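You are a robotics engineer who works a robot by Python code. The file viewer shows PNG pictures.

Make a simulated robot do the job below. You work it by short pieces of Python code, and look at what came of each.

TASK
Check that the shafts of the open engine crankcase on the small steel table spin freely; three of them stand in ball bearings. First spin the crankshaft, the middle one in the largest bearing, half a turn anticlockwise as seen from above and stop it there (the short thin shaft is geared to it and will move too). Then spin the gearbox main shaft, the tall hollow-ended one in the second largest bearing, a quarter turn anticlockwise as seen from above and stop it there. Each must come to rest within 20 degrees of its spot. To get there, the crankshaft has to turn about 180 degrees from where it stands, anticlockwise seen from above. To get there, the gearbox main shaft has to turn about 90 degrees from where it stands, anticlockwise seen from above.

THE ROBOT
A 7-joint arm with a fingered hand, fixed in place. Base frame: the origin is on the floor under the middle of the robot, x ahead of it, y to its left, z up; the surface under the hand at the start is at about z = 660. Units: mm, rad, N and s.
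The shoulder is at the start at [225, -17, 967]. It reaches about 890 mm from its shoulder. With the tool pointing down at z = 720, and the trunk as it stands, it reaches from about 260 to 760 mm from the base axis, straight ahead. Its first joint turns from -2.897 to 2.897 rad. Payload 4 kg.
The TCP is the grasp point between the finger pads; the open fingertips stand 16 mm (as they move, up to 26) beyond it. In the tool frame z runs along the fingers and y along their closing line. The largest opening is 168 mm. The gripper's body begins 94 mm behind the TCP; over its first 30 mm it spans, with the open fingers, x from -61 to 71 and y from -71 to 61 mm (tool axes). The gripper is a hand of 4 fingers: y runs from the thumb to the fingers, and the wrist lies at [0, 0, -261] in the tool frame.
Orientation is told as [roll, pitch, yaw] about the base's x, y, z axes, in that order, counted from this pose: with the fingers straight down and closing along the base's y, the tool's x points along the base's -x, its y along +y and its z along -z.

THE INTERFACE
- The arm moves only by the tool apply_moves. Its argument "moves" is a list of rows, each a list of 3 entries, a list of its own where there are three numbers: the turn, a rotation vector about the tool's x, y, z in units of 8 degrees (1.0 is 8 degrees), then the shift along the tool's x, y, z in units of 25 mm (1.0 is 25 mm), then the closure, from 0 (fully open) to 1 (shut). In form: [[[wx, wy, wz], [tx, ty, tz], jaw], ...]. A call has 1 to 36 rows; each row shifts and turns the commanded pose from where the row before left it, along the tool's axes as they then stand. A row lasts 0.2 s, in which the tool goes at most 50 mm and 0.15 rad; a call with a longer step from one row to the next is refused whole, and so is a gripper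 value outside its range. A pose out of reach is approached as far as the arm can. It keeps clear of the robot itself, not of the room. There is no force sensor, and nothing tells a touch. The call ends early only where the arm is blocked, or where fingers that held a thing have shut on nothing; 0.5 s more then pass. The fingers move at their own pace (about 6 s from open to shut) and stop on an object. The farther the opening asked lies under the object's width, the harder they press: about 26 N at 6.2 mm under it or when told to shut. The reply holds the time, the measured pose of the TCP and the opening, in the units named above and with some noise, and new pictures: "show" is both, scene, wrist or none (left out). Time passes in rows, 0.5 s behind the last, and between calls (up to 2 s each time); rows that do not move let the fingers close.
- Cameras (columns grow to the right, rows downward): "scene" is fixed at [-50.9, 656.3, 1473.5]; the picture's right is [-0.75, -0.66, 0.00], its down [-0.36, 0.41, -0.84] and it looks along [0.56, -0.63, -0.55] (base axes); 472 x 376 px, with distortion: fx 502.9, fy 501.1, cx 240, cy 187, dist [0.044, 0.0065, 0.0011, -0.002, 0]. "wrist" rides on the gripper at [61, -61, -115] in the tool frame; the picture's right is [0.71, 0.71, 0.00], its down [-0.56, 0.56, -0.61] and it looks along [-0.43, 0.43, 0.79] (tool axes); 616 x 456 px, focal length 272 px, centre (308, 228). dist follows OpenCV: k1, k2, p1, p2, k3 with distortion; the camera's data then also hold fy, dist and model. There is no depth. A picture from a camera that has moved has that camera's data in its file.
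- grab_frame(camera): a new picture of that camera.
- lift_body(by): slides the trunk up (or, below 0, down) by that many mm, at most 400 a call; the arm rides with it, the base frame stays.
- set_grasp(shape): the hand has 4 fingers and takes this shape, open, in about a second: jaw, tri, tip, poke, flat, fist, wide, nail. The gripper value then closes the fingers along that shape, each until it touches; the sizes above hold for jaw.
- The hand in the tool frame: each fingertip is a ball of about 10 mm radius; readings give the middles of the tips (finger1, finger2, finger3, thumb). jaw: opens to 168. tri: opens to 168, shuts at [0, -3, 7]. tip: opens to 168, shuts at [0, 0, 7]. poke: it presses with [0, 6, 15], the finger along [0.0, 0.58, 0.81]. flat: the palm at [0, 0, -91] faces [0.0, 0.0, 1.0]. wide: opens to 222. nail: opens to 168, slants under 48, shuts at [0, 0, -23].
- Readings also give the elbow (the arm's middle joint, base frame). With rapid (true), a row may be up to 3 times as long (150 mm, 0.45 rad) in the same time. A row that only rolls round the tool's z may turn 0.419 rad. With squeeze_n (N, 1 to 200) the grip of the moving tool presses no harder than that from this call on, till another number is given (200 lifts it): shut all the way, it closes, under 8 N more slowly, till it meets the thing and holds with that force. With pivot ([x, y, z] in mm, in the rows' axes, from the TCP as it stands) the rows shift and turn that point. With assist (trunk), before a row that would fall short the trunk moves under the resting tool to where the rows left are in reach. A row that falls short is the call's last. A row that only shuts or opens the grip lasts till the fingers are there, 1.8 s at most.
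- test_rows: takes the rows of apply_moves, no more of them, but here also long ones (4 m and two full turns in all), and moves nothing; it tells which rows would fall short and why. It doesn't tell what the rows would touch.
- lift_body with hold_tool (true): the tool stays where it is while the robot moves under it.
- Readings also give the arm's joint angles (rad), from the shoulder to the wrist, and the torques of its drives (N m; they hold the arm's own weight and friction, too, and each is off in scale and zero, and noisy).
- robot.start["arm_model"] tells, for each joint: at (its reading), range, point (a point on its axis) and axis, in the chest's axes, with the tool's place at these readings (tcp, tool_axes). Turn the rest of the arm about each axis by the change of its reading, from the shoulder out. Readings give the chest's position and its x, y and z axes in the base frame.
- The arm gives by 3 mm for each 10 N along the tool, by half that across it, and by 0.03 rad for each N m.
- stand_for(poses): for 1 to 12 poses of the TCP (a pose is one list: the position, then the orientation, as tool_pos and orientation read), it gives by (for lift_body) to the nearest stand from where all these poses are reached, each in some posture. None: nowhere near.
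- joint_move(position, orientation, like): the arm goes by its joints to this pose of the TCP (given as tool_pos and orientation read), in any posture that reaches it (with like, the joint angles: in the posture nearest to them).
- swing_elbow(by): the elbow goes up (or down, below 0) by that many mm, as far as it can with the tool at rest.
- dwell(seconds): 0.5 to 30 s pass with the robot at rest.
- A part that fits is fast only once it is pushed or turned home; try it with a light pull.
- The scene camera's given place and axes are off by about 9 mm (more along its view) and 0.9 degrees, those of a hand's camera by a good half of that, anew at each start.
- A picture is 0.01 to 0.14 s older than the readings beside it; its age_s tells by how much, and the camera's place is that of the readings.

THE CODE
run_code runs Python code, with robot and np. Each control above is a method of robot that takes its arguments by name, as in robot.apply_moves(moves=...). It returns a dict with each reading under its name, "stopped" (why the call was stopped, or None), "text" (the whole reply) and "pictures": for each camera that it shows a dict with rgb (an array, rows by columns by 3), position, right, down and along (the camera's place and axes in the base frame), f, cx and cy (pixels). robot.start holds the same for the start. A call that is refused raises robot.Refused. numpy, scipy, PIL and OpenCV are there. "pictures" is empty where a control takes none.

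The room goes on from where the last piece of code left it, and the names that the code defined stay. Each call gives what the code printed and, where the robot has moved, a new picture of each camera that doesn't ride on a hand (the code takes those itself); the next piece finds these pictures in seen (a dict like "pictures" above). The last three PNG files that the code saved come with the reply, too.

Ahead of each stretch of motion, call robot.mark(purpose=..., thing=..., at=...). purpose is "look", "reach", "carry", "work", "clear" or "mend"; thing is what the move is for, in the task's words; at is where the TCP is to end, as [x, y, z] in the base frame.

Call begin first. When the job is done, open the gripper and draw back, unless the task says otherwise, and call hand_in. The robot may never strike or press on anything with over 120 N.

Request:
begin()

```text
The code runs in /workdir/runs/start0.
time_s: 0.0
tool_pos: [483.7, 66.0, 1175.7]
orientation: [-0.001, -0.002, -0.001]
width: 168.0
shape: jaw
fingertips: [[92.6, -0.6, 6.7], [0.2, 92.1, 7.2], [-92.5, 0.6, 7.6], [0.1, -93.1, 7.1]]
joint angles: [0.101, -0.414, -0.098, 1.346, 0.002, 1.894, -1.26]
joint torques: [0.03, -0.34, -6.24, -5.65, 0.0, 0.04, 0.04]
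elbow: [233.7, -10.7, 1309.6]
trunk travel left (down, up): [-530.0, 60.0]
chest position: [0.4, 0.1, 1046.9]
chest axes: [[1.0, 0.0, 0.0], [0.0, 1.0, -0.0001], [0.0, 0.0001, 1.0]]
at 0 s; pictures: scene
```

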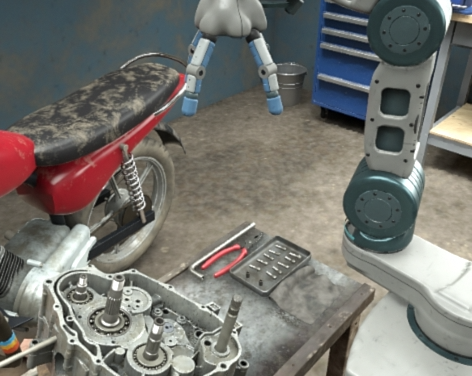

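```python
import numpy as np, cv2
from PIL import Image
print({k:v for k,v in robot.start.items() if k not in('pictures','text')})
def save(p,name,s=1,crop=None):
    im=Image.fromarray(p['rgb'])
    if crop: im=im.crop(crop)
    im=im.resize((int(im.width*s),int(im.height*s)),Image.BICUBIC); im.save(name)
S=robot.grab_frame(camera='scene')['pictures']['scene']
W=robot.grab_frame(camera='wrist')['pictures']['wrist']
for p in (S,W): print({k:v for k,v in p.items() if k!='rgb'})
save(S,'s.png',2); save(S,'s2.png',5,(20,230,280,376)); save(W,'w.png',2)
```

```text
{'stopped': None, 'time_s': 0.0, 'tool_pos': [483.7, 66.0, 1175.7], 'orientation': [-0.001, -0.002, -0.001], 'width': 168.0, 'shape': 'jaw', 'fingertips': [[92.6, -0.6, 6.7], [0.2, 92.1, 7.2], [-92.5, 0.6, 7.6], [0.1, -93.1, 7.1]], 'joint angles': [0.101, -0.414, -0.098, 1.346, 0.002, 1.894, -1.26], 'joint torques': [0.03, -0.34, -6.24, -5.65, 0.0, 0.04, 0.04], 'elbow': [233.7, -10.7, 1309.6], 'trunk travel left (down, up)': [-530.0, 60.0], 'chest position': [0.4, 0.1, 1046.9], 'chest axes': [[1.0, 0.0, 0.0], [0.0, 1.0, -0.0001], [0.0, 0.0001, 1.0]], 'arm_model': {'at': [0.10158, -0.41277, -0.09844, 1.34565, 0.00087, 1.89438, -1.26048], 'range': [[-2.86234, 2.86234], [-2.35619, 2.35619], [-1.46608, 2.05949], [0.03491, 2.56563], [-1.46608, 1.46608], [-2.00713, 2.00713], [-3.00197, 3.00197]], 'point': [[60.0, -0.1, -159.7], [225.1, -16.9, -79.7], [225.1, -16.9, 0.1], [234.6, -13.8, 264.6], [414.7, 44.1, 366.0], [482.3, 65.7, 389.8], [482.3, 65.8, 319.8]], 'axis': [[0.0, 0.0001, -1.0], [0.0, 0.0001, -1.0], [-0.3063, 0.9519, 0.0001], [-0.3063, 0.9519, 0.0001], [0.3027, 0.0974, -0.9481], [-0.3054, 0.9522, 0.0003], [-0.0001, 0.0003, -1.0]], 'slides': [False, False, False, False, False, False, False], 'tcp': [482.2, 65.8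, 129.0], 'tool_axes': [[-1.0, -0.0001, 0.0001], [-0.0001, 1.0, 0.0003], [-0.0001, 0.0003, -1.0]]}}
{'position': array([ -50.9,  656.3, 1473.5]), 'right': array([-0.749 , -0.6626,  0.    ]), 'down': array([-0.362 ,  0.4092, -0.8375]), 'along': array([ 0.555 , -0.6273, -0.5464]), 'f': 502.9, 'cx': 240.0, 'cy': 187.0, 'fy': 501.1, 'dist': array([ 0.044 ,  0.0065,  0.0011, -0.002 ,  0.    ]), 'model': 'radial', 'age_s': 0.032}
{'position': array([ 422.1,    3.8, 1291.2]), 'right': array([-0.707 ,  0.7073,  0.0011]), 'down': array([0.5584, 0.5573, 0.6146]), 'along': array([ 0.434 ,  0.4351, -0.7889]), 'f': 271.7, 'cx': 308.0, 'cy': 228.0, 'age_s': 0.055}
at 0 s; pictures: s.png, s2.png, w.png
```

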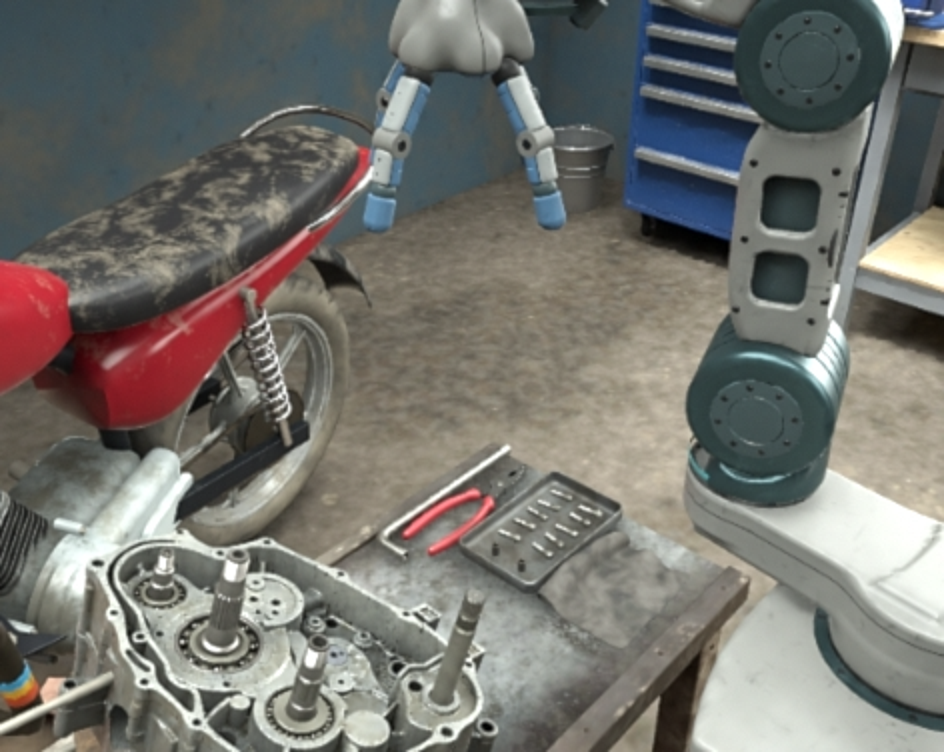

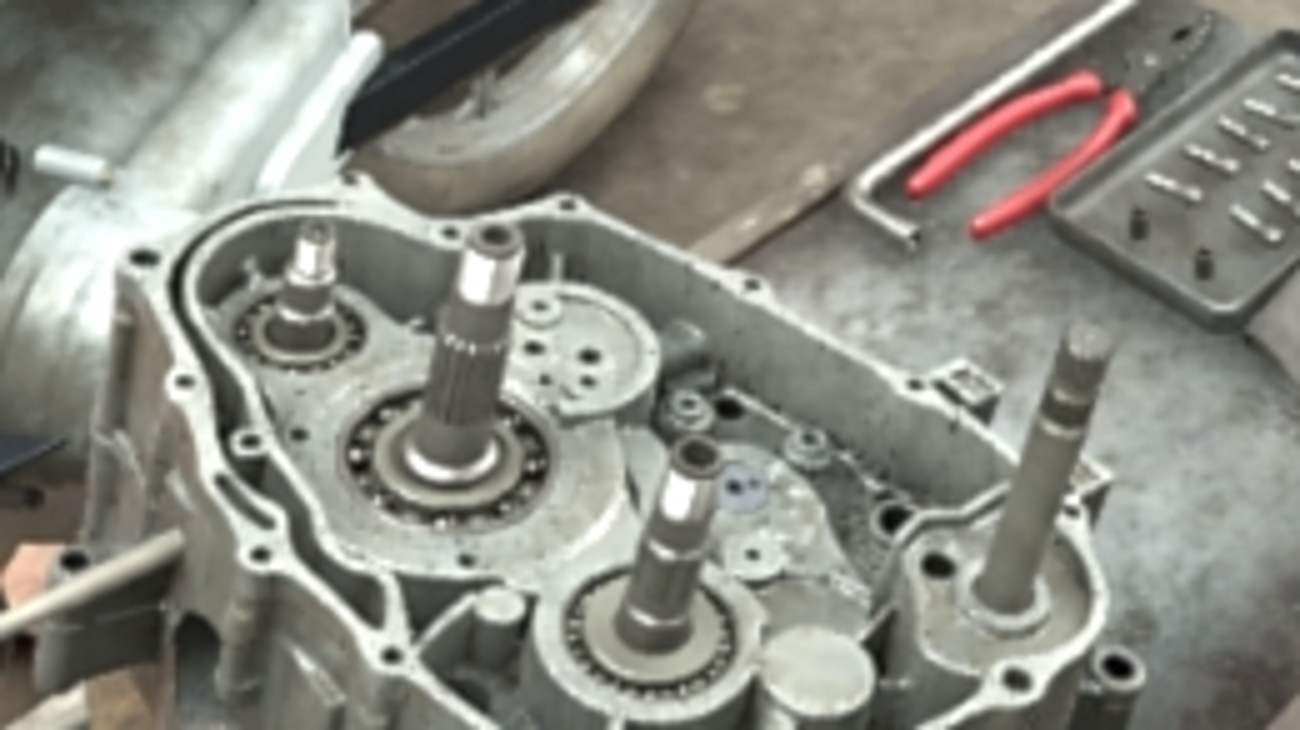

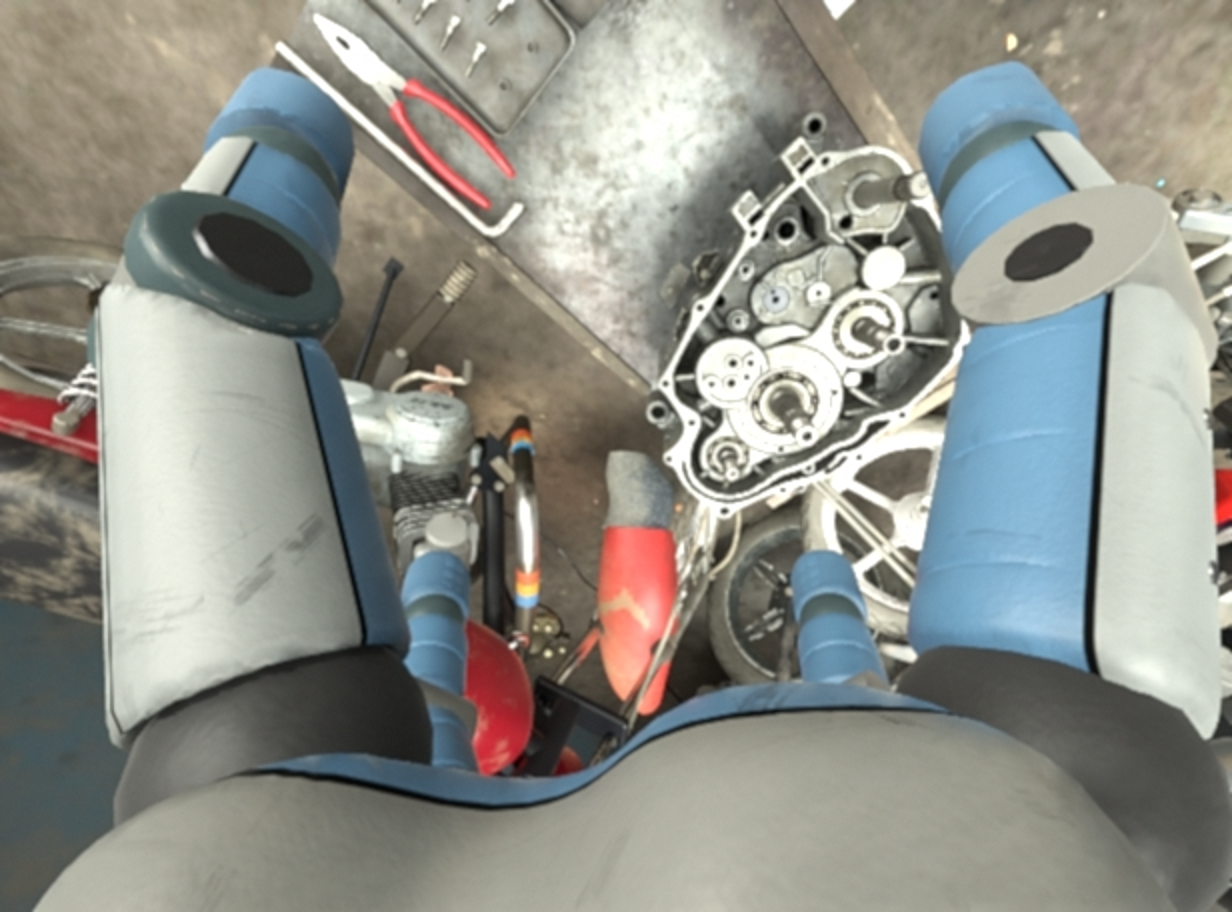

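```python
def avg(cam,n=8):
    ps=[robot.grab_frame(camera=cam)['pictures'][cam] for _ in range(n)]
    p=dict(ps[0]); p['rgb']=np.mean([q['rgb'].astype(float) for q in ps],0).round().astype(np.uint8)
    for k in('position','right','down','along'): p[k]=np.mean([q[k] for q in ps],0)
    return p
from PIL import ImageDraw
def zoom(p,name,crop,s,step=10,pts=()):
    im=Image.fromarray(p['rgb']).crop(crop); im=im.resize((im.width*s,im.height*s),Image.BICUBIC)
    d=ImageDraw.Draw(im)
    for u in range((crop[0]//step+1)*step,crop[2],step):
        x=(u-crop[0]+.5)*s; d.line([x,0,x,8],fill=(255,255,0)); d.text((x+2,8),str(u),fill=(255,255,0))
    for v in range((crop[1]//step+1)*step,crop[3],step):
        y=(v-crop[1]+.5)*s; d.line([0,y,8,y],fill=(255,255,0)); d.text((10,y-5),str(v),fill=(255,255,0))
    for (u,v) in pts:
        x=(u-crop[0]+.5)*s;y=(v-crop[1]+.5)*s; d.ellipse([x-2,y-2,x+2,y+2],fill=(255,0,0))
    im.save(name)
S0=avg('scene');W0=avg('wrist')
zoom(S0,'s2.png',(60,260,260,376),7)
zoom(W0,'w2.png',(320,50,490,270),6)
print(W0['position'],W0['along'])
```

```text
[ 422.1    3.8 1291.2] [ 0.434   0.4351 -0.7889]
at 0 s; pictures: s2.png, w2.png
```

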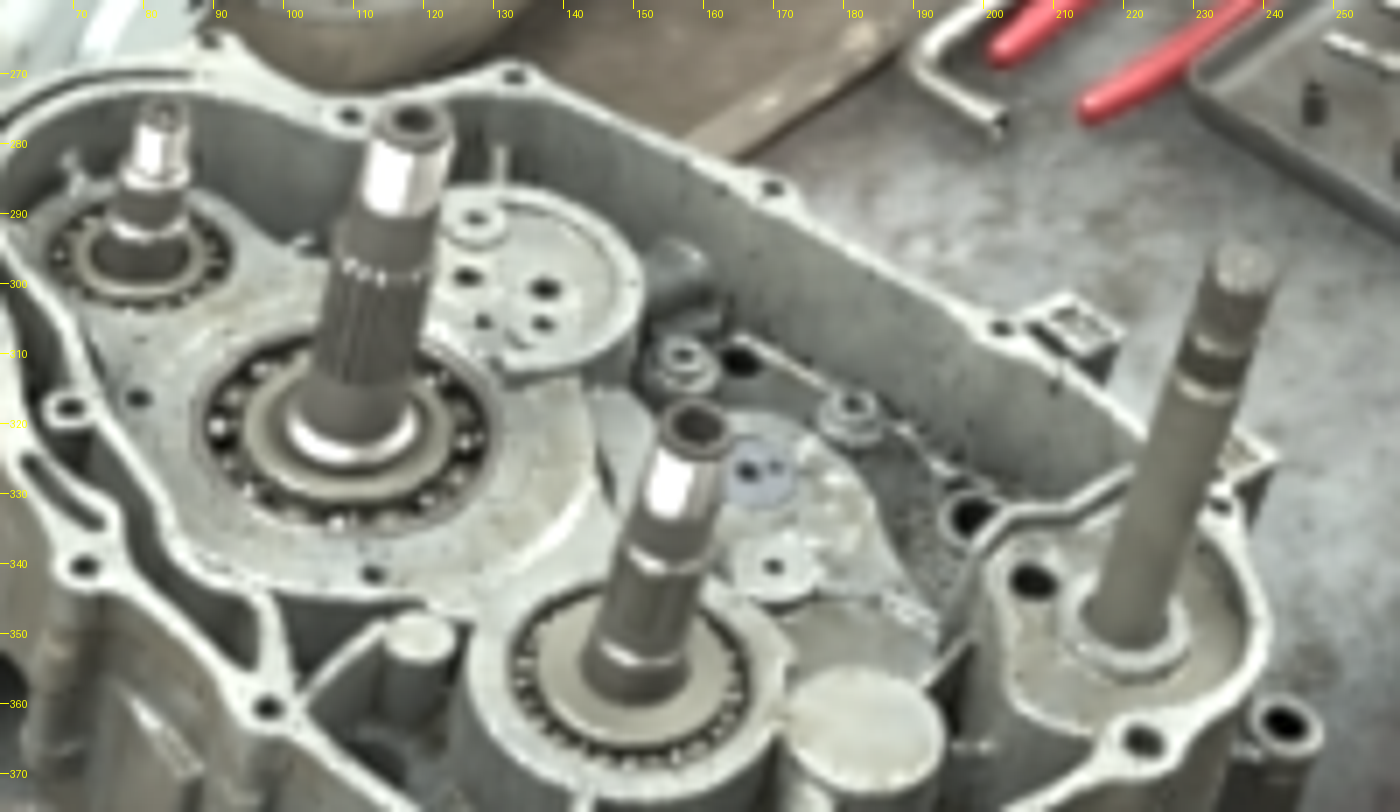

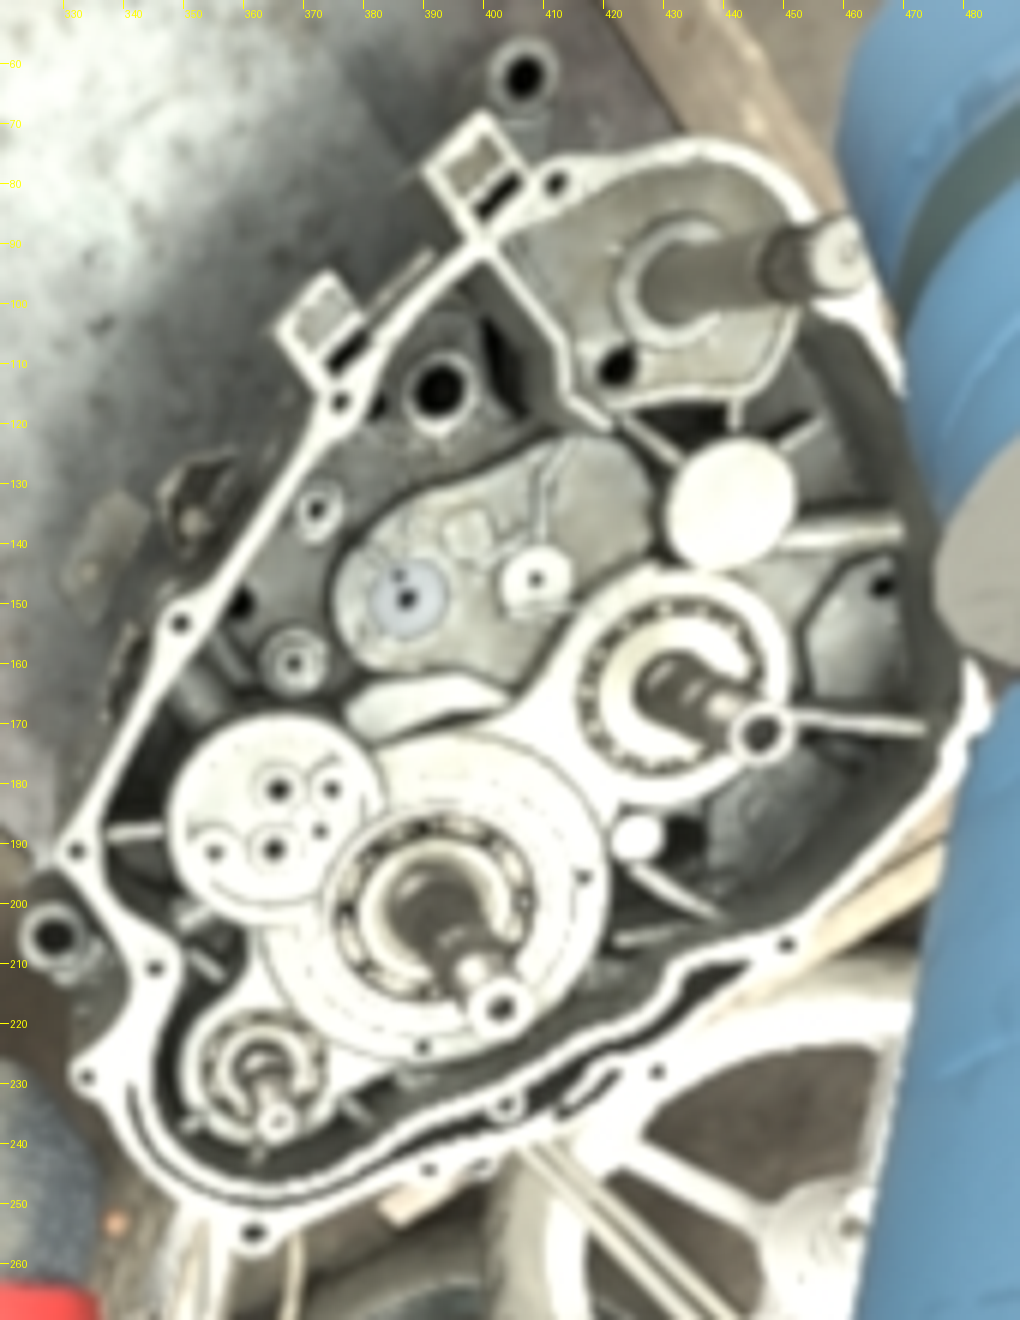

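```python
def ray(p,uv):
    if 'dist' in p:
        K=np.array([[p['f'],0,p['cx']],[0,p['fy'],p['cy']],[0,0,1.]])
        x,y=cv2.undistortPoints(np.array([[uv]],float),K,np.array(p['dist']))[0,0]
    else: x,y=(uv[0]-p['cx'])/p['f'],(uv[1]-p['cy'])/p['f']
    d=x*p['right']+y*p['down']+p['along']; return np.array(p['position']),d/np.linalg.norm(d)
def proj(p,X):
    v=np.array(X,float)-p['position']; x=v@p['right']/(v@p['along']); y=v@p['down']/(v@p['along'])
    if 'dist' in p:
        k1,k2,p1,p2,k3=p['dist']; r=x*x+y*y; c=1+k1*r+k2*r*r+k3*r**3
        x,y=x*c+2*p1*x*y+p2*(r+2*x*x), y*c+p1*(r+2*y*y)+2*p2*x*y
    return np.array([p['cx']+p['f']*x,p['cy']+p.get('fy',p['f'])*y]).T
def tri(obs):
    A=np.zeros((3,3));b=np.zeros(3);rs=[ray(p,uv) for p,uv in obs]
    for o,d in rs: M=np.eye(3)-np.outer(d,d);A+=M;b+=M@o
    X=np.linalg.solve(A,b); return X,[round(np.linalg.norm(np.cross(X-o,d)),1) for o,d in rs]
sp=lambda x,y:(60+x/7-.5,260+y/7-.5); wp=lambda x,y:(320+x/6-.5,50+y/6-.5)
F={'crank':(sp(412,122),wp(500,1007)),'main':(sp(699,425),wp(761,735)),'thin':(sp(166,116),wp(277,1120)),'kick':(sp(1243,269),wp(840,257)),
'crankbase':(sp(347,428),wp(433,905)),'mainbase':(sp(630,675),wp(672,686)),
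'h1':(sp(514,77),wp(77,851)),'h2':(sp(771,189),wp(180,623)),'h3':(sp(1001,328),wp(340,402)),'h4':(sp(1220,506),wp(556,184)),'h5':(sp(1284,722),wp(524,76)),
'h6':(sp(1032,581),wp(618,367)),'h7':(sp(773,566),wp(536,579)),'h8':(sp(748,471),wp(407,599)),'h9':(sp(544,289),wp(279,790)),'h10':(sp(467,277),wp(274,849)),
'h11':(sp(349,116),wp(155,968)),'h12':(sp(267,708),wp(787,945)),'h13':(sp(84,566),wp(657,1072)),'h14':(sp(70,408),wp(506,1104)),'h15':(sp(373,574),wp(585,877)),'h16':(sp(138,399),wp(423,1047)),'h17':(sp(972,517),wp(438,391)),'h18':(sp(852,404),wp(317,510)),'h19':(sp(683,356),wp(294,663))}
for k,(a,b) in F.items():
    X,e=tri([(S0,a),(W0,b)]);print(k,X.round(1),e)
```

```text
crank [504.4 327.5 894.7] [np.float64(1.9), np.float64(1.9)]
main [405.9 325.7 862.1] [np.float64(3.8), np.float64(3.8)]
thin [592.4 344.5 855.5] [np.float64(0.2), np.float64(0.2)]
kick [336.  217.  875.1] [np.float64(6.0), np.float64(6.0)]
crankbase [517.1 350.3 800.3] [np.float64(3.5), np.float64(3.5)]
mainbase [415.6 345.1 786.8] [np.float64(4.9), np.float64(4.9)]
h1 [590.3 243.7 799.2] [np.float64(1.6), np.float64(1.6)]
h2 [517.  213.7 781. ] [np.float64(3.4), np.float64(3.4)]
h3 [440.1 199.5 769.2] [np.float64(5.1), np.float64(5.1)]
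h4 [360.5 198.4 759.9] [np.float64(6.4), np.float64(6.4)]
h5 [342.5 192.  684.4] [np.float64(7.4), np.float64(7.4)]
h6 [374.8 252.2 768.1] [np.float64(6.1), np.float64(6.1)]
h7 [427.7 291.9 767.3] [np.float64(4.9), np.float64(4.9)]
h8 [462.1 271.4 758.5] [np.float64(4.4), np.float64(4.4)]
h9 [529.8 281.9 786.9] [np.float64(2.7), np.float64(2.7)]
h10 [543.7 295.7 792.8] [np.float64(2.4), np.float64(2.4)]
h11 [597.3 291.4 814.1] [np.float64(1.4), np.float64(1.4)]
h12 [435.8 423.9 834.8] [np.float64(3.8), np.float64(3.8)]
h13 [492.  432.  843.9] [np.float64(2.5), np.float64(2.5)]
h14 [537.  408.1 842. ] [np.float64(1.7), np.float64(1.7)]
h15 [472.3 374.9 804.6] [np.float64(3.4), np.float64(3.4)]
h16 [550.1 386.  817.2] [np.float64(2.0), np.float64(2.0)]
h17 [417.8 231.4 739.5] [np.float64(7.0), np.float64(7.0)]
h18 [466.8 230.8 746.3] [np.float64(5.0), np.float64(5.0)]
h19 [501.8 259.9 763.6] [np.float64(3.6), np.float64(3.6)]
at 0 s; pictures: none, as the robot has not moved
```

```python
from scipy.spatial.transform import Rotation as Rot
R0=np.diag([-1.,1,-1])
def Rof(o): return Rot.from_euler('xyz',o).as_matrix()@R0
def oof(R): return Rot.from_matrix(R@R0.T).as_euler('xyz')
st=robot.start
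Rs=Rof(st['orientation']);ps=np.array(st['tool_pos'])
tips=np.array(st['fingertips'])@Rs.T+ps
print(proj(S0,tips),proj(W0,tips))
zoom(S0,'s2.png',(160,0,320,130),7,pts=proj(S0,tips))
zoom(W0,'w2.png',(0,0,616,456),2,step=50,pts=proj(W0,tips))
zoom(S0,'s3.png',(170,210,390,376),6)
r=robot.grab_frame(camera='wrist');print(r['text'])
```

```text
[[278.82726449  93.03143575]
 [194.35300811  95.24893027]
 [194.96106809  66.219038  ]
 [269.62544106  64.39267485]] [[469.63449193  84.30854375]
 [401.33807183 291.92149848]
 [215.96118654 292.61731381]
 [146.19966856  84.00705468]]
taken
at 0 s; pictures: s2.png, w2.png, s3.png
```

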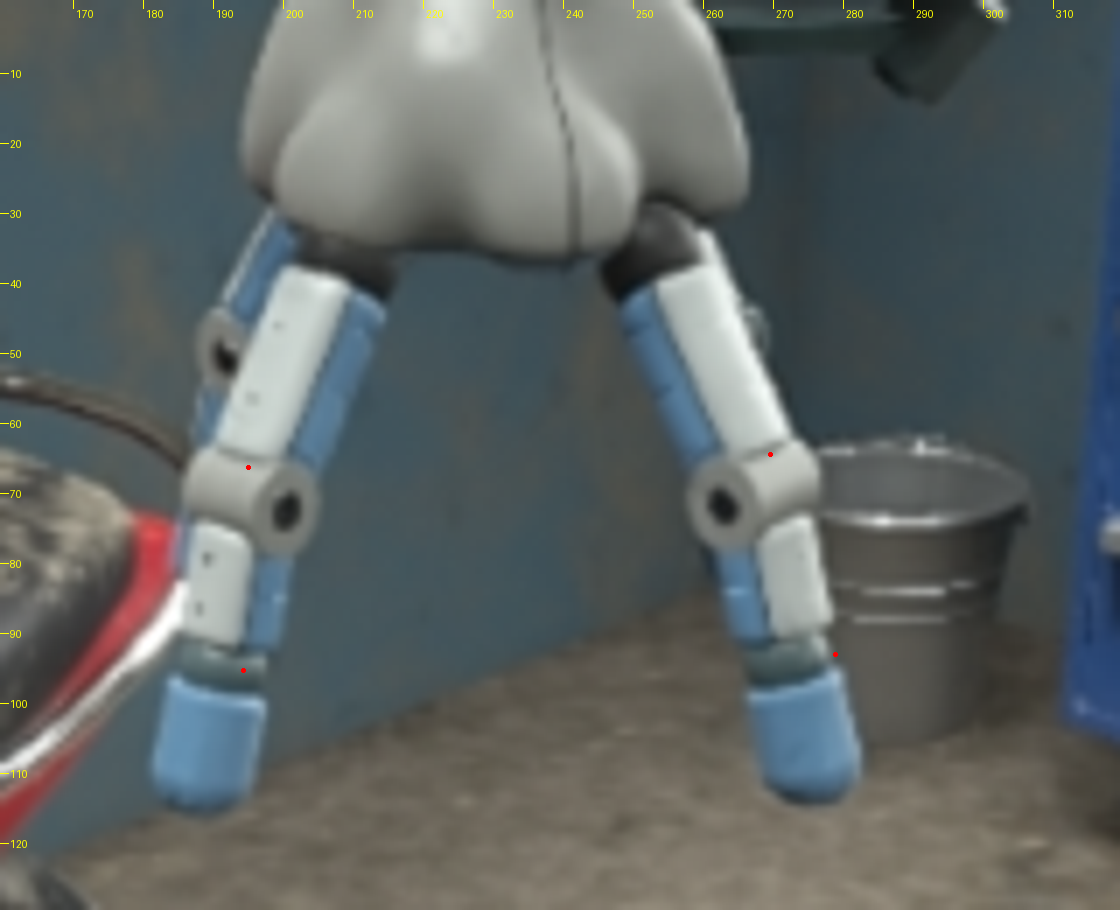

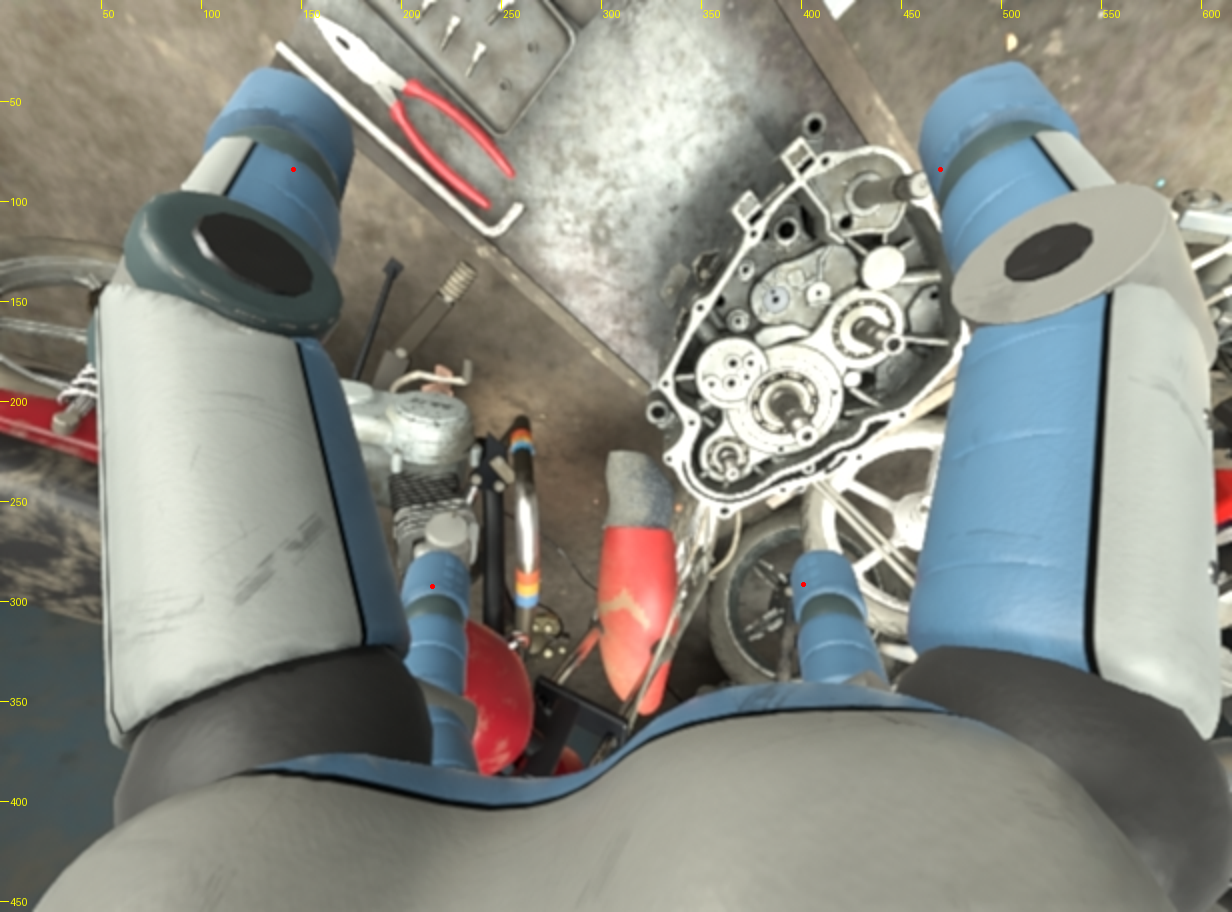

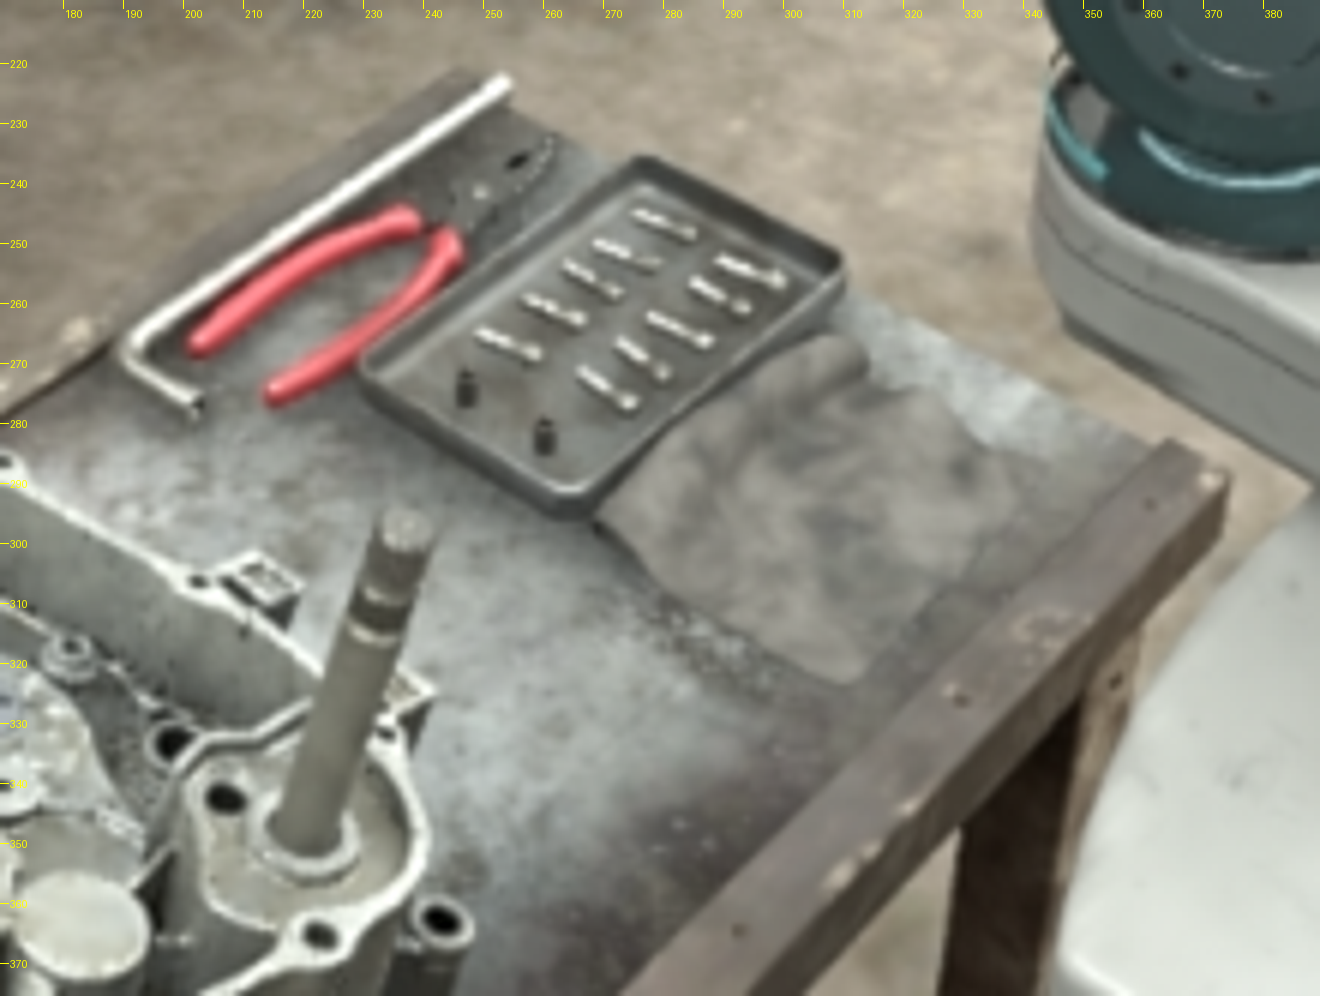

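```python
from scipy.optimize import least_squares
def corr(p,c):
    q=dict(p);B=np.array([p['right'],p['down'],p['along']]).T
    U,_,Vt=np.linalg.svd(B);B=U@Vt
    q['position']=p['position']+B@c[:3];B2=B@Rot.from_rotvec(c[3:6]).as_matrix()
    q['right'],q['down'],q['along']=B2.T;return q
pics={'S0':S0,'W0':W0}
obs=[]  # (pic,name,uv,sigma)
for k,(a,b) in F.items():
    sg=1.2 if 'base' in k else .4
    obs+= [('S0',k,a,sg),('W0',k,b,sg)]
s3=lambda x,y:(170+x/6-.5,210+y/6-.5);w2=lambda x,y:(x/2-.5,y/2-.5)
for k,a,b in [('pl1',s3(198,347),w2(487,205)),('pl2',s3(273,396),w2(511,174)),('plh',s3(517,160),w2(343,41)),('ak',s3(507,82),w2(279,46)),('ak2',s3(197,403),w2(520,206)),('dw1',s3(466,390),w2(505,85)),('dw2',s3(544,438),w2(533,45))]:
    obs+= [('S0',k,a,.8),('W0',k,b,.8)]
known=[('S0',tips[0],(275,106.5),1.),('S0',tips[1],(188.3,108),1.),('W0',tips[1],(411,290),2.),('W0',tips[2],(217,290.5),2.),('W0',tips[0],(490,68),6.),('W0',tips[3],(145,69),6.)]
def BA(verbose=True):
    names=sorted({o[1] for o in obs}); names=[n for n in names if sum(o[1]==n for o in obs)>1]
    X0=np.array([tri([(pics[o[0]],o[2]) for o in obs if o[1]==n])[0] for n in names]);ix={n:i for i,n in enumerate(names)}
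    wn=[k for k in pics if k[0]=='W'];nw=len(wn)
    def cams(x):
        c={k:corr(p,x[:6]) for k,p in pics.items() if k[0]=='S'}
        for i,k in enumerate(wn): c[k]=corr(pics[k],x[6:12]+x[12+6*i:18+6*i])
        return c
    grp={k:[o for o in obs if o[0]==k and o[1] in ix] for k in pics}
    G={k:([ix[o[1]] for o in g],np.array([o[2] for o in g]),np.array([o[3] for o in g])[:,None]) for k,g in grp.items() if g}
    sig=np.r_[[6,6,10],[.011]*3,[4,4,5],[.007]*3,np.tile([.3,.3,.3,.0012,.0012,.0012],nw)]
    def res(x):
        c=cams(x);X=x[len(sig):].reshape(-1,3);r=[x[:len(sig)]/sig]
        for k,(i,uv,s) in G.items(): r.append(((proj(c[k],X[i])-uv)/s).ravel())
        for k,P,uv,s in known: r.append((proj(c[k],P)-uv)/s)
        return np.concatenate(r)
    s=least_squares(res,np.r_[np.zeros(len(sig)),X0.ravel()],x_scale=np.r_[sig,np.ones(X0.size)],loss='soft_l1',f_scale=2.)
    x=s.x;C=np.linalg.inv(s.jac.T@s.jac);sd=np.sqrt(np.diag(C))[len(sig):].reshape(-1,3)
    P=dict(zip(names,x[len(sig):].reshape(-1,3)));c=cams(x)
    if verbose:
        print('cost',s.cost,'scene',x[:3].round(1),np.degrees(x[3:6]).round(2),'wrist',x[6:9].round(1),np.degrees(x[9:12]).round(2))
        for o in obs:
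            if o[1] in P:
                e=proj(c[o[0]],P[o[1]])-o[2]
                if np.linalg.norm(e)>2.5*o[3]: print('out',o[0],o[1],e.round(1))
        for n in('crank','main','thin','kick'): print(n,P[n].round(1),sd[ix[n]].round(1))
    return P,c,x[:6],x[6:12]
P,cam,cs,cw=BA()
def plane(ns):
    A=np.array([P[n] for n in ns]);m=A.mean(0);n=np.linalg.svd(A-m)[2][2];n*=np.sign(n[2]);return n,((A-m)@n).round(1),m
rim=['h1','h2','h3','h4','h11','h12','h13','h14']
n,e,m=plane(rim);print(n,e)
for k in('crank','main'):
    d=P[k]-P[k+'base'];print(d/np.linalg.norm(d),np.linalg.norm(d))
print({k:round((v-m)@n,1) for k,v in P.items()});print(P['pl1'],P['ak'],P['ak2'])
```

```text
cost 11.716649873360371 scene [ 5.3 -5.9  9. ] [ 1.14  0.19 -0.41] wrist [-2.8  2.2  6.1] [-0.11 -0.18  0.16]
crank [506.4 310.  913.6] [2.1 2.8 3.2]
main [411.6 308.6 880.7] [2.2 2.9 3.4]
thin [590.4 326.6 876.7] [2.6 3.1 3.8]
kick [343.9 203.6 895.4] [2.1 2.3 3.1]
[-0.12856626 -0.24324417  0.96140678] [ 0.3 -0.3  0.4 -0.2 -0.2  0.   0.1 -0.1]
[-0.12626775 -0.23735271  0.9631823 ] 94.28411394704466
[-0.12023881 -0.25134065  0.96040122] 75.48259323912427
{'ak': np.float64(-49.3), 'ak2': np.float64(-104.9), 'crank': np.float64(73.9), 'crankbase': np.float64(-20.4), 'dw1': np.float64(-77.4), 'dw2': np.float64(-72.0), 'h1': np.float64(0.3), 'h10': np.float64(-15.1), 'h11': np.float64(-0.2), 'h12': np.float64(0.0), 'h13': np.float64(0.1), 'h14': np.float64(-0.1), 'h15': np.float64(-18.4), 'h16': np.float64(-18.3), 'h17': np.float64(-33.2), 'h18': np.float64(-31.8), 'h19': np.float64(-27.5), 'h2': np.float64(-0.3), 'h3': np.float64(0.4), 'h4': np.float64(-0.2), 'h5': np.float64(-65.8), 'h6': np.float64(-8.5), 'h7': np.float64(-25.3), 'h8': np.float64(-31.3), 'h9': np.float64(-15.2), 'kick': np.float64(103.2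), 'main': np.float64(54.8), 'mainbase': np.float64(-20.6), 'pl1': np.float64(-104.2), 'pl2': np.float64(-100.1), 'plh': np.float64(-53.2), 'thin': np.float64(23.6)}
[627.55188954   9.5411101  668.55791197] [ 648.43108685 -203.40437527  674.5141803 ] [602.84965221  34.83432231 670.85575914]
at 0 s; pictures: none, as the robot has not moved
```

```python
def Rtool(n,yaw):
    ax=np.cross([0,0,1],n);ang=np.arcsin(np.linalg.norm(ax))
    return Rot.from_rotvec(ax/np.linalg.norm(ax)*ang).as_matrix()@Rot.from_euler('z',yaw,degrees=True).as_matrix()@R0
U=np.radians(8)
def rows_from(p,R,poses):
    out=[]
    for q,Q,j in poses:
        out.append([(Rot.from_matrix(R.T@Q).as_rotvec()/U).tolist(),(R.T@(q-p)/25).tolist(),float(j)]);p,R=q,Q
    return out
def prof(N,ramp=3):
    v=np.array([min(1,(i+1)/(ramp+1),(N-i)/(ramp+1)) for i in range(N)]);return np.cumsum(v)/v.sum()
def line(p,R,q,Q,N,j0,j1,ramp=3):
    w=Rot.from_matrix(R.T@Q).as_rotvec()
    return [(p+(q-p)*s,R@Rot.from_rotvec(w*s).as_matrix(),j0+(j1-j0)*(i+1)/N) for i,s in enumerate(prof(N,ramp))]
pc,Rc=ps.copy(),Rs.copy()
YAW=-167
hov=P['crank']+75*n;Rh=Rtool(n,YAW)
path=line(pc,Rc,hov,Rh,24,0,.4)
g=P['crank']-5*n;g2=P['main']-5*n
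test=path+[(g,Rh,.7),(g,Rtool(n,YAW+90),.7),(g,Rtool(n,YAW+180),.7),(g+50*n,Rtool(n,YAW+180),.7),(g2+60*n,Rtool(n,YAW+180),.7),(g2,Rtool(n,YAW+180),.7),(g2,Rtool(n,YAW+270),.7),(g2,Rtool(n,YAW+290),.7)]
print(robot.test_rows(moves=rows_from(pc,Rc,test))['text'])
```

```text
would fall short: row 23, 24, 25, 26, 27, 28, 29, 30, 31, 32 (row 23: the arm would meet the robot's body; short by 8.0 mm and 0.087 rad; another posture of the arm reaches the last pose; with assist the robot looks for a place from which the rows are in reach)
fingertips at the last pose, as now bent (base frame): [[462.0, 235.0, 857.0], [334.0, 264.0, 847.0], [359.0, 388.0, 882.0], [487.0, 360.0, 891.0]]
at 0 s; pictures: scene
```

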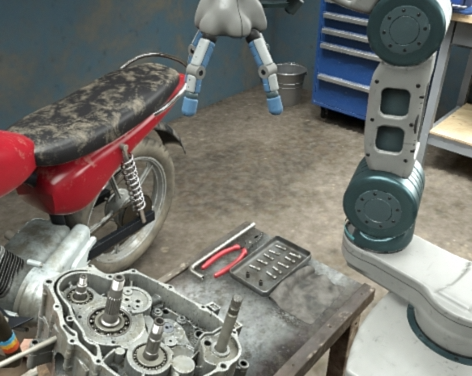

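```python
AM=robot.start['arm_model']
def fk(q,chest=np.array([.4,.1,1046.9])):
    R=np.eye(3);t=np.zeros(3);pts=[]
    for i in range(7):
        a=np.array(AM['axis'][i]);p=np.array(AM['point'][i]);pts.append(R@p+t+chest)
        Ri=Rot.from_rotvec(a*(q[i]-AM['at'][i])).as_matrix();t=R@(p-Ri@p)+t;R=R@Ri
    return R@np.array(AM['tcp'])+t+chest,R@np.array(AM['tool_axes']).T,np.array(pts)
def ik(p,R,q0,chest=np.array([.4,.1,1046.9])):
    def f(q):
        a,B,_=fk(q,chest);return np.r_[a-p,300*Rot.from_matrix(B.T@R).as_rotvec(),.5*(q-q0)]
    lo,hi=np.array(AM['range']).T
    s=least_squares(f,q0,bounds=(lo,hi));return s.x,np.linalg.norm(s.fun[:6])
q=np.array(st['joint angles'])
for i,(a,B,j) in enumerate(test):
    q,e=ik(a,B,q)
    if i%4==3 or i>22:print(i+1,q.round(2),round(e,1))
for YAW in(-150,-135,-122,-100,-77):
    Rh=Rtool(n,YAW)
    t=line(pc,Rc,hov,Rh,22,0,.4)+[(g,Rh,.7),(g,Rtool(n,YAW+90),.7),(g,Rtool(n,YAW+180),.7),(g+50*n,Rtool(n,YAW+180),.7),(g2+60*n,Rtool(n,YAW+180),.7),(g2,Rtool(n,YAW+180),.7),(g2,Rtool(n,YAW+270),.7),(g2,Rtool(n,YAW+290),.7)]
    print(YAW,robot.test_rows(moves=rows_from(pc,Rc,t))['text'].split('\n')[0])
```

```text
4 [ 0.03 -0.39 -0.09  1.42  0.16  1.83 -1.02] 0.0
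8 [-0.11 -0.39 -0.02  1.48  0.8   1.74 -0.97] 0.0
12 [-0.75  0.45  0.22  1.32  1.47  1.76 -1.29] 0.0
16 [-1.38  1.19  0.59  0.91  1.47  1.8  -0.84] 0.0
20 [-1.73  1.48  0.88  0.52  1.47  1.8  -0.2 ] 0.0
24 [-1.86  1.54  1.02  0.32  1.47  1.76  0.22] 0.0
25 [-1.88  1.53  1.32  0.03  1.47  1.76  0.25] 3.0
26 [-1.88  1.53  1.32  0.03  1.47  1.76 -1.32] 2.9
27 [-1.88  1.53  1.32  0.03  1.47  1.76 -2.89] 2.9
28 [-1.91  1.58  1.15  0.19  1.42  1.76 -2.87] 0.0
29 [-2.55  2.09  1.25  0.08  1.47  1.73 -2.78] 0.0
30 [-2.41  1.95  1.36  0.03  1.47  1.73 -2.8 ] 22.9
31 [-2.86  2.36  1.39  0.03  0.15  1.54 -3.  ] 51.6
32 [-2.64  2.36  0.92  0.95 -0.45  1.07 -3.  ] 15.2
-150 would fall short: row 21, 22, 23, 24, 25, 26, 27, 28, 29, 30 (row 21: the arm would meet the robot's body; short by 8.0 mm and 0.07 rad; another posture of the arm reaches the last pose; with assist the robot looks for a place from which the rows are in reach)
-135 would fall short: row 21, 22, 23, 24, 25, 26, 27, 28, 29, 30 (row 21: the arm would meet the robot's body; short by 8.0 mm and 0.07 rad; another posture of the arm reaches the last pose; with assist the robot looks for a place from which the rows are in reach)
-122 would fall short: row 23, 24, 25, 27, 28, 29, 30 (row 23: joint 4, 5 at its end (1 is at the shoulder); short by 22.0 mm and 0.017 rad; another posture of the arm reaches the last pose; with assist the robot looks for a place from which the rows are in reach)
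-100 would fall short: row 23, 24, 25, 27, 28, 29, 30 (row 23: joint 4, 5 at its end (1 is at the shoulder); short by 22.0 mm and 0.017 rad; another posture of the arm reaches the last pose; with assist the robot looks for a place from which the rows are in reach)
-77 would fall short: row 23, 24, 25, 27, 28, 29, 30 (row 23: joint 4, 5 at its end (1 is at the shoulder); short by 22.0 mm and 0.017 rad; another posture of the arm reaches the last pose; with assist the robot looks for a place from which the rows are in reach)
at 0 s; pictures: scene
```

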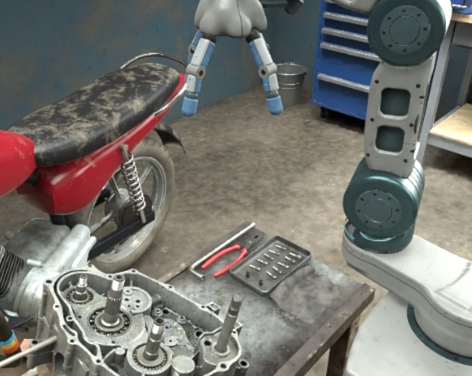

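```python
YAW=-167;Rh=Rtool(n,YAW)
hov=P['crank']+85*n
q=np.array([.1,-.9,.4,1.9,0,.8,2.2])
seq=[(hov,Rh),(g,Rh)]+[(g,Rtool(n,YAW+a)) for a in range(15,181,15)]+[(g+50*n,Rtool(n,YAW+180)),(g2+60*n,Rtool(n,YAW+180)),(g2,Rtool(n,YAW+180))]+[(g2,Rtool(n,YAW+180+a)) for a in range(15,91,15)]
for i,(a,B) in enumerate(seq):
    q,e=ik(a,B,q);print(q.round(2),round(e,1),fk(q)[2][[1,3]].round(0).tolist())
    if i==0:qh=q.copy()
q0=np.array(st['joint angles'])
for s in np.linspace(0,1,6):print(fk(q0+(qh-q0)*s)[0].round(0))
print(oof(Rh))
```

```text
[ 0.15 -0.92  0.1   1.8  -0.15  0.97  2.26] 0.0 [[225.0, -24.0, 967.0], [269.0, 20.0, 1304.0]]
[ 0.13 -0.94  0.29  1.87 -0.1   0.71  2.23] 0.0 [[225.0, -22.0, 967.0], [300.0, 56.0, 1288.0]]
[ 0.15 -0.96  0.3   1.86 -0.1   0.71  1.97] 0.0 [[224.0, -25.0, 967.0], [301.0, 55.0, 1287.0]]
[ 0.17 -0.98  0.3   1.85 -0.1   0.72  1.71] 0.0 [[224.0, -28.0, 967.0], [301.0, 54.0, 1286.0]]
[ 0.19 -1.01  0.31  1.84 -0.1   0.72  1.45] 0.0 [[224.0, -31.0, 967.0], [302.0, 53.0, 1286.0]]
[ 0.2  -1.02  0.32  1.83 -0.1   0.72  1.19] 0.0 [[223.0, -33.0, 967.0], [302.0, 52.0, 1285.0]]
[ 0.22 -1.04  0.33  1.81 -0.09  0.73  0.93] 0.0 [[222.0, -36.0, 967.0], [303.0, 51.0, 1284.0]]
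[ 0.23 -1.06  0.33  1.8  -0.09  0.73  0.68] 0.0 [[222.0, -38.0, 967.0], [303.0, 51.0, 1283.0]]
[ 0.25 -1.08  0.34  1.79 -0.09  0.73  0.42] 0.0 [[221.0, -40.0, 967.0], [303.0, 50.0, 1282.0]]
[ 0.26 -1.1   0.35  1.78 -0.09  0.74  0.16] 0.0 [[221.0, -43.0, 967.0], [303.0, 49.0, 1281.0]]
[ 0.27 -1.11  0.36  1.77 -0.09  0.74 -0.1 ] 0.0 [[220.0, -45.0, 967.0], [304.0, 48.0, 1280.0]]
[ 0.29 -1.13  0.36  1.76 -0.09  0.74 -0.36] 0.0 [[220.0, -47.0, 967.0], [304.0, 48.0, 1279.0]]
[ 0.3  -1.14  0.37  1.75 -0.09  0.75 -0.62] 0.0 [[219.0, -49.0, 967.0], [304.0, 47.0, 1279.0]]
[ 0.31 -1.16  0.38  1.74 -0.09  0.75 -0.88] 0.0 [[218.0, -51.0, 967.0], [304.0, 46.0, 1278.0]]
[ 0.32 -1.16  0.27  1.72 -0.11  0.88 -0.87] 0.0 [[218.0, -52.0, 967.0], [288.0, 25.0, 1290.0]]
[ 0.35 -1.42  0.11  2.01 -0.    0.74 -0.72] 0.0 [[217.0, -56.0, 967.0], [247.0, 0.0, 1304.0]]
[ 0.33 -1.41  0.27  2.03 -0.    0.56 -0.72] 0.0 [[217.0, -54.0, 967.0], [266.0, 37.0, 1291.0]]
[ 0.34 -1.42  0.27  2.03 -0.    0.56 -0.98] 0.0 [[217.0, -55.0, 967.0], [266.0, 37.0, 1290.0]]
[ 0.34 -1.42  0.27  2.03 -0.    0.57 -1.24] 0.0 [[217.0, -56.0, 967.0], [266.0, 37.0, 1290.0]]
[ 0.35 -1.43  0.27  2.02 -0.    0.57 -1.5 ] 0.0 [[216.0, -57.0, 967.0], [266.0, 36.0, 1290.0]]
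[ 0.35 -1.43  0.28  2.02 -0.    0.57 -1.76] 0.0 [[216.0, -57.0, 967.0], [266.0, 36.0, 1289.0]]
[ 0.36 -1.44  0.28  2.01 -0.    0.57 -2.03] 0.0 [[216.0, -58.0, 967.0], [266.0, 36.0, 1289.0]]
[ 0.36 -1.44  0.28  2.01 -0.    0.57 -2.29] 0.0 [[216.0, -59.0, 967.0], [266.0, 36.0, 1289.0]]
[ 483.   67. 1176.]
[ 509.  105. 1141.]
[ 524.  149. 1104.]
[ 527.  196. 1067.]
[ 517.  244. 1031.]
[495. 289. 995.]
[-0.21315396  0.18097542 -2.93411343]
at 0 s; pictures: none, as the robot has not moved
```

```python
hov=P['crank']+80*n
robot.mark(purpose='reach',thing='crankshaft',at=(P['crank']-5*n).tolist())
r=robot.joint_move(position=hov.tolist(),orientation=oof(Rh).tolist(),like=qh.tolist());print(r['text'])
pc,Rc=hov.copy(),Rh.copy();print(hov,oof(Rh))
W1=avg('wrist');S1=avg('scene');r1=r
zoom(W1,'w2.png',(0,0,616,456),2,step=50,pts=[proj(corr(W1,cw),v) for v in P.values()])
save(S1,'s.png',2)
```

```text
time_s: 4.0
tool_pos: [495.3, 290.7, 991.1]
orientation: [-0.211, 0.181, -2.932]
width: 168.0
shape: jaw
fingertips: [[92.6, -0.6, 6.7], [0.2, 92.1, 7.2], [-92.5, 0.6, 7.6], [0.1, -93.1, 7.1]]
joint angles: [0.084, -0.845, 0.084, 1.833, -0.154, 0.956, 2.239]
joint torques: [-0.4, -0.08, -9.17, -7.01, 0.04, -0.33, 0.07]
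elbow: [267.6, 24.0, 1307.2]
trunk travel left (down, up): [-530.0, 60.0]
chest position: [0.4, 0.1, 1046.8]
chest axes: [[1.0, 0.0, 0.0], [0.0, 1.0, -0.0001], [0.0, 0.0001, 1.0]]
[496.09280116 290.57305867 990.47680636] [-0.21315396  0.18097542 -2.93411343]
at 4 s; pictures: scene, w2.png, s.png
```

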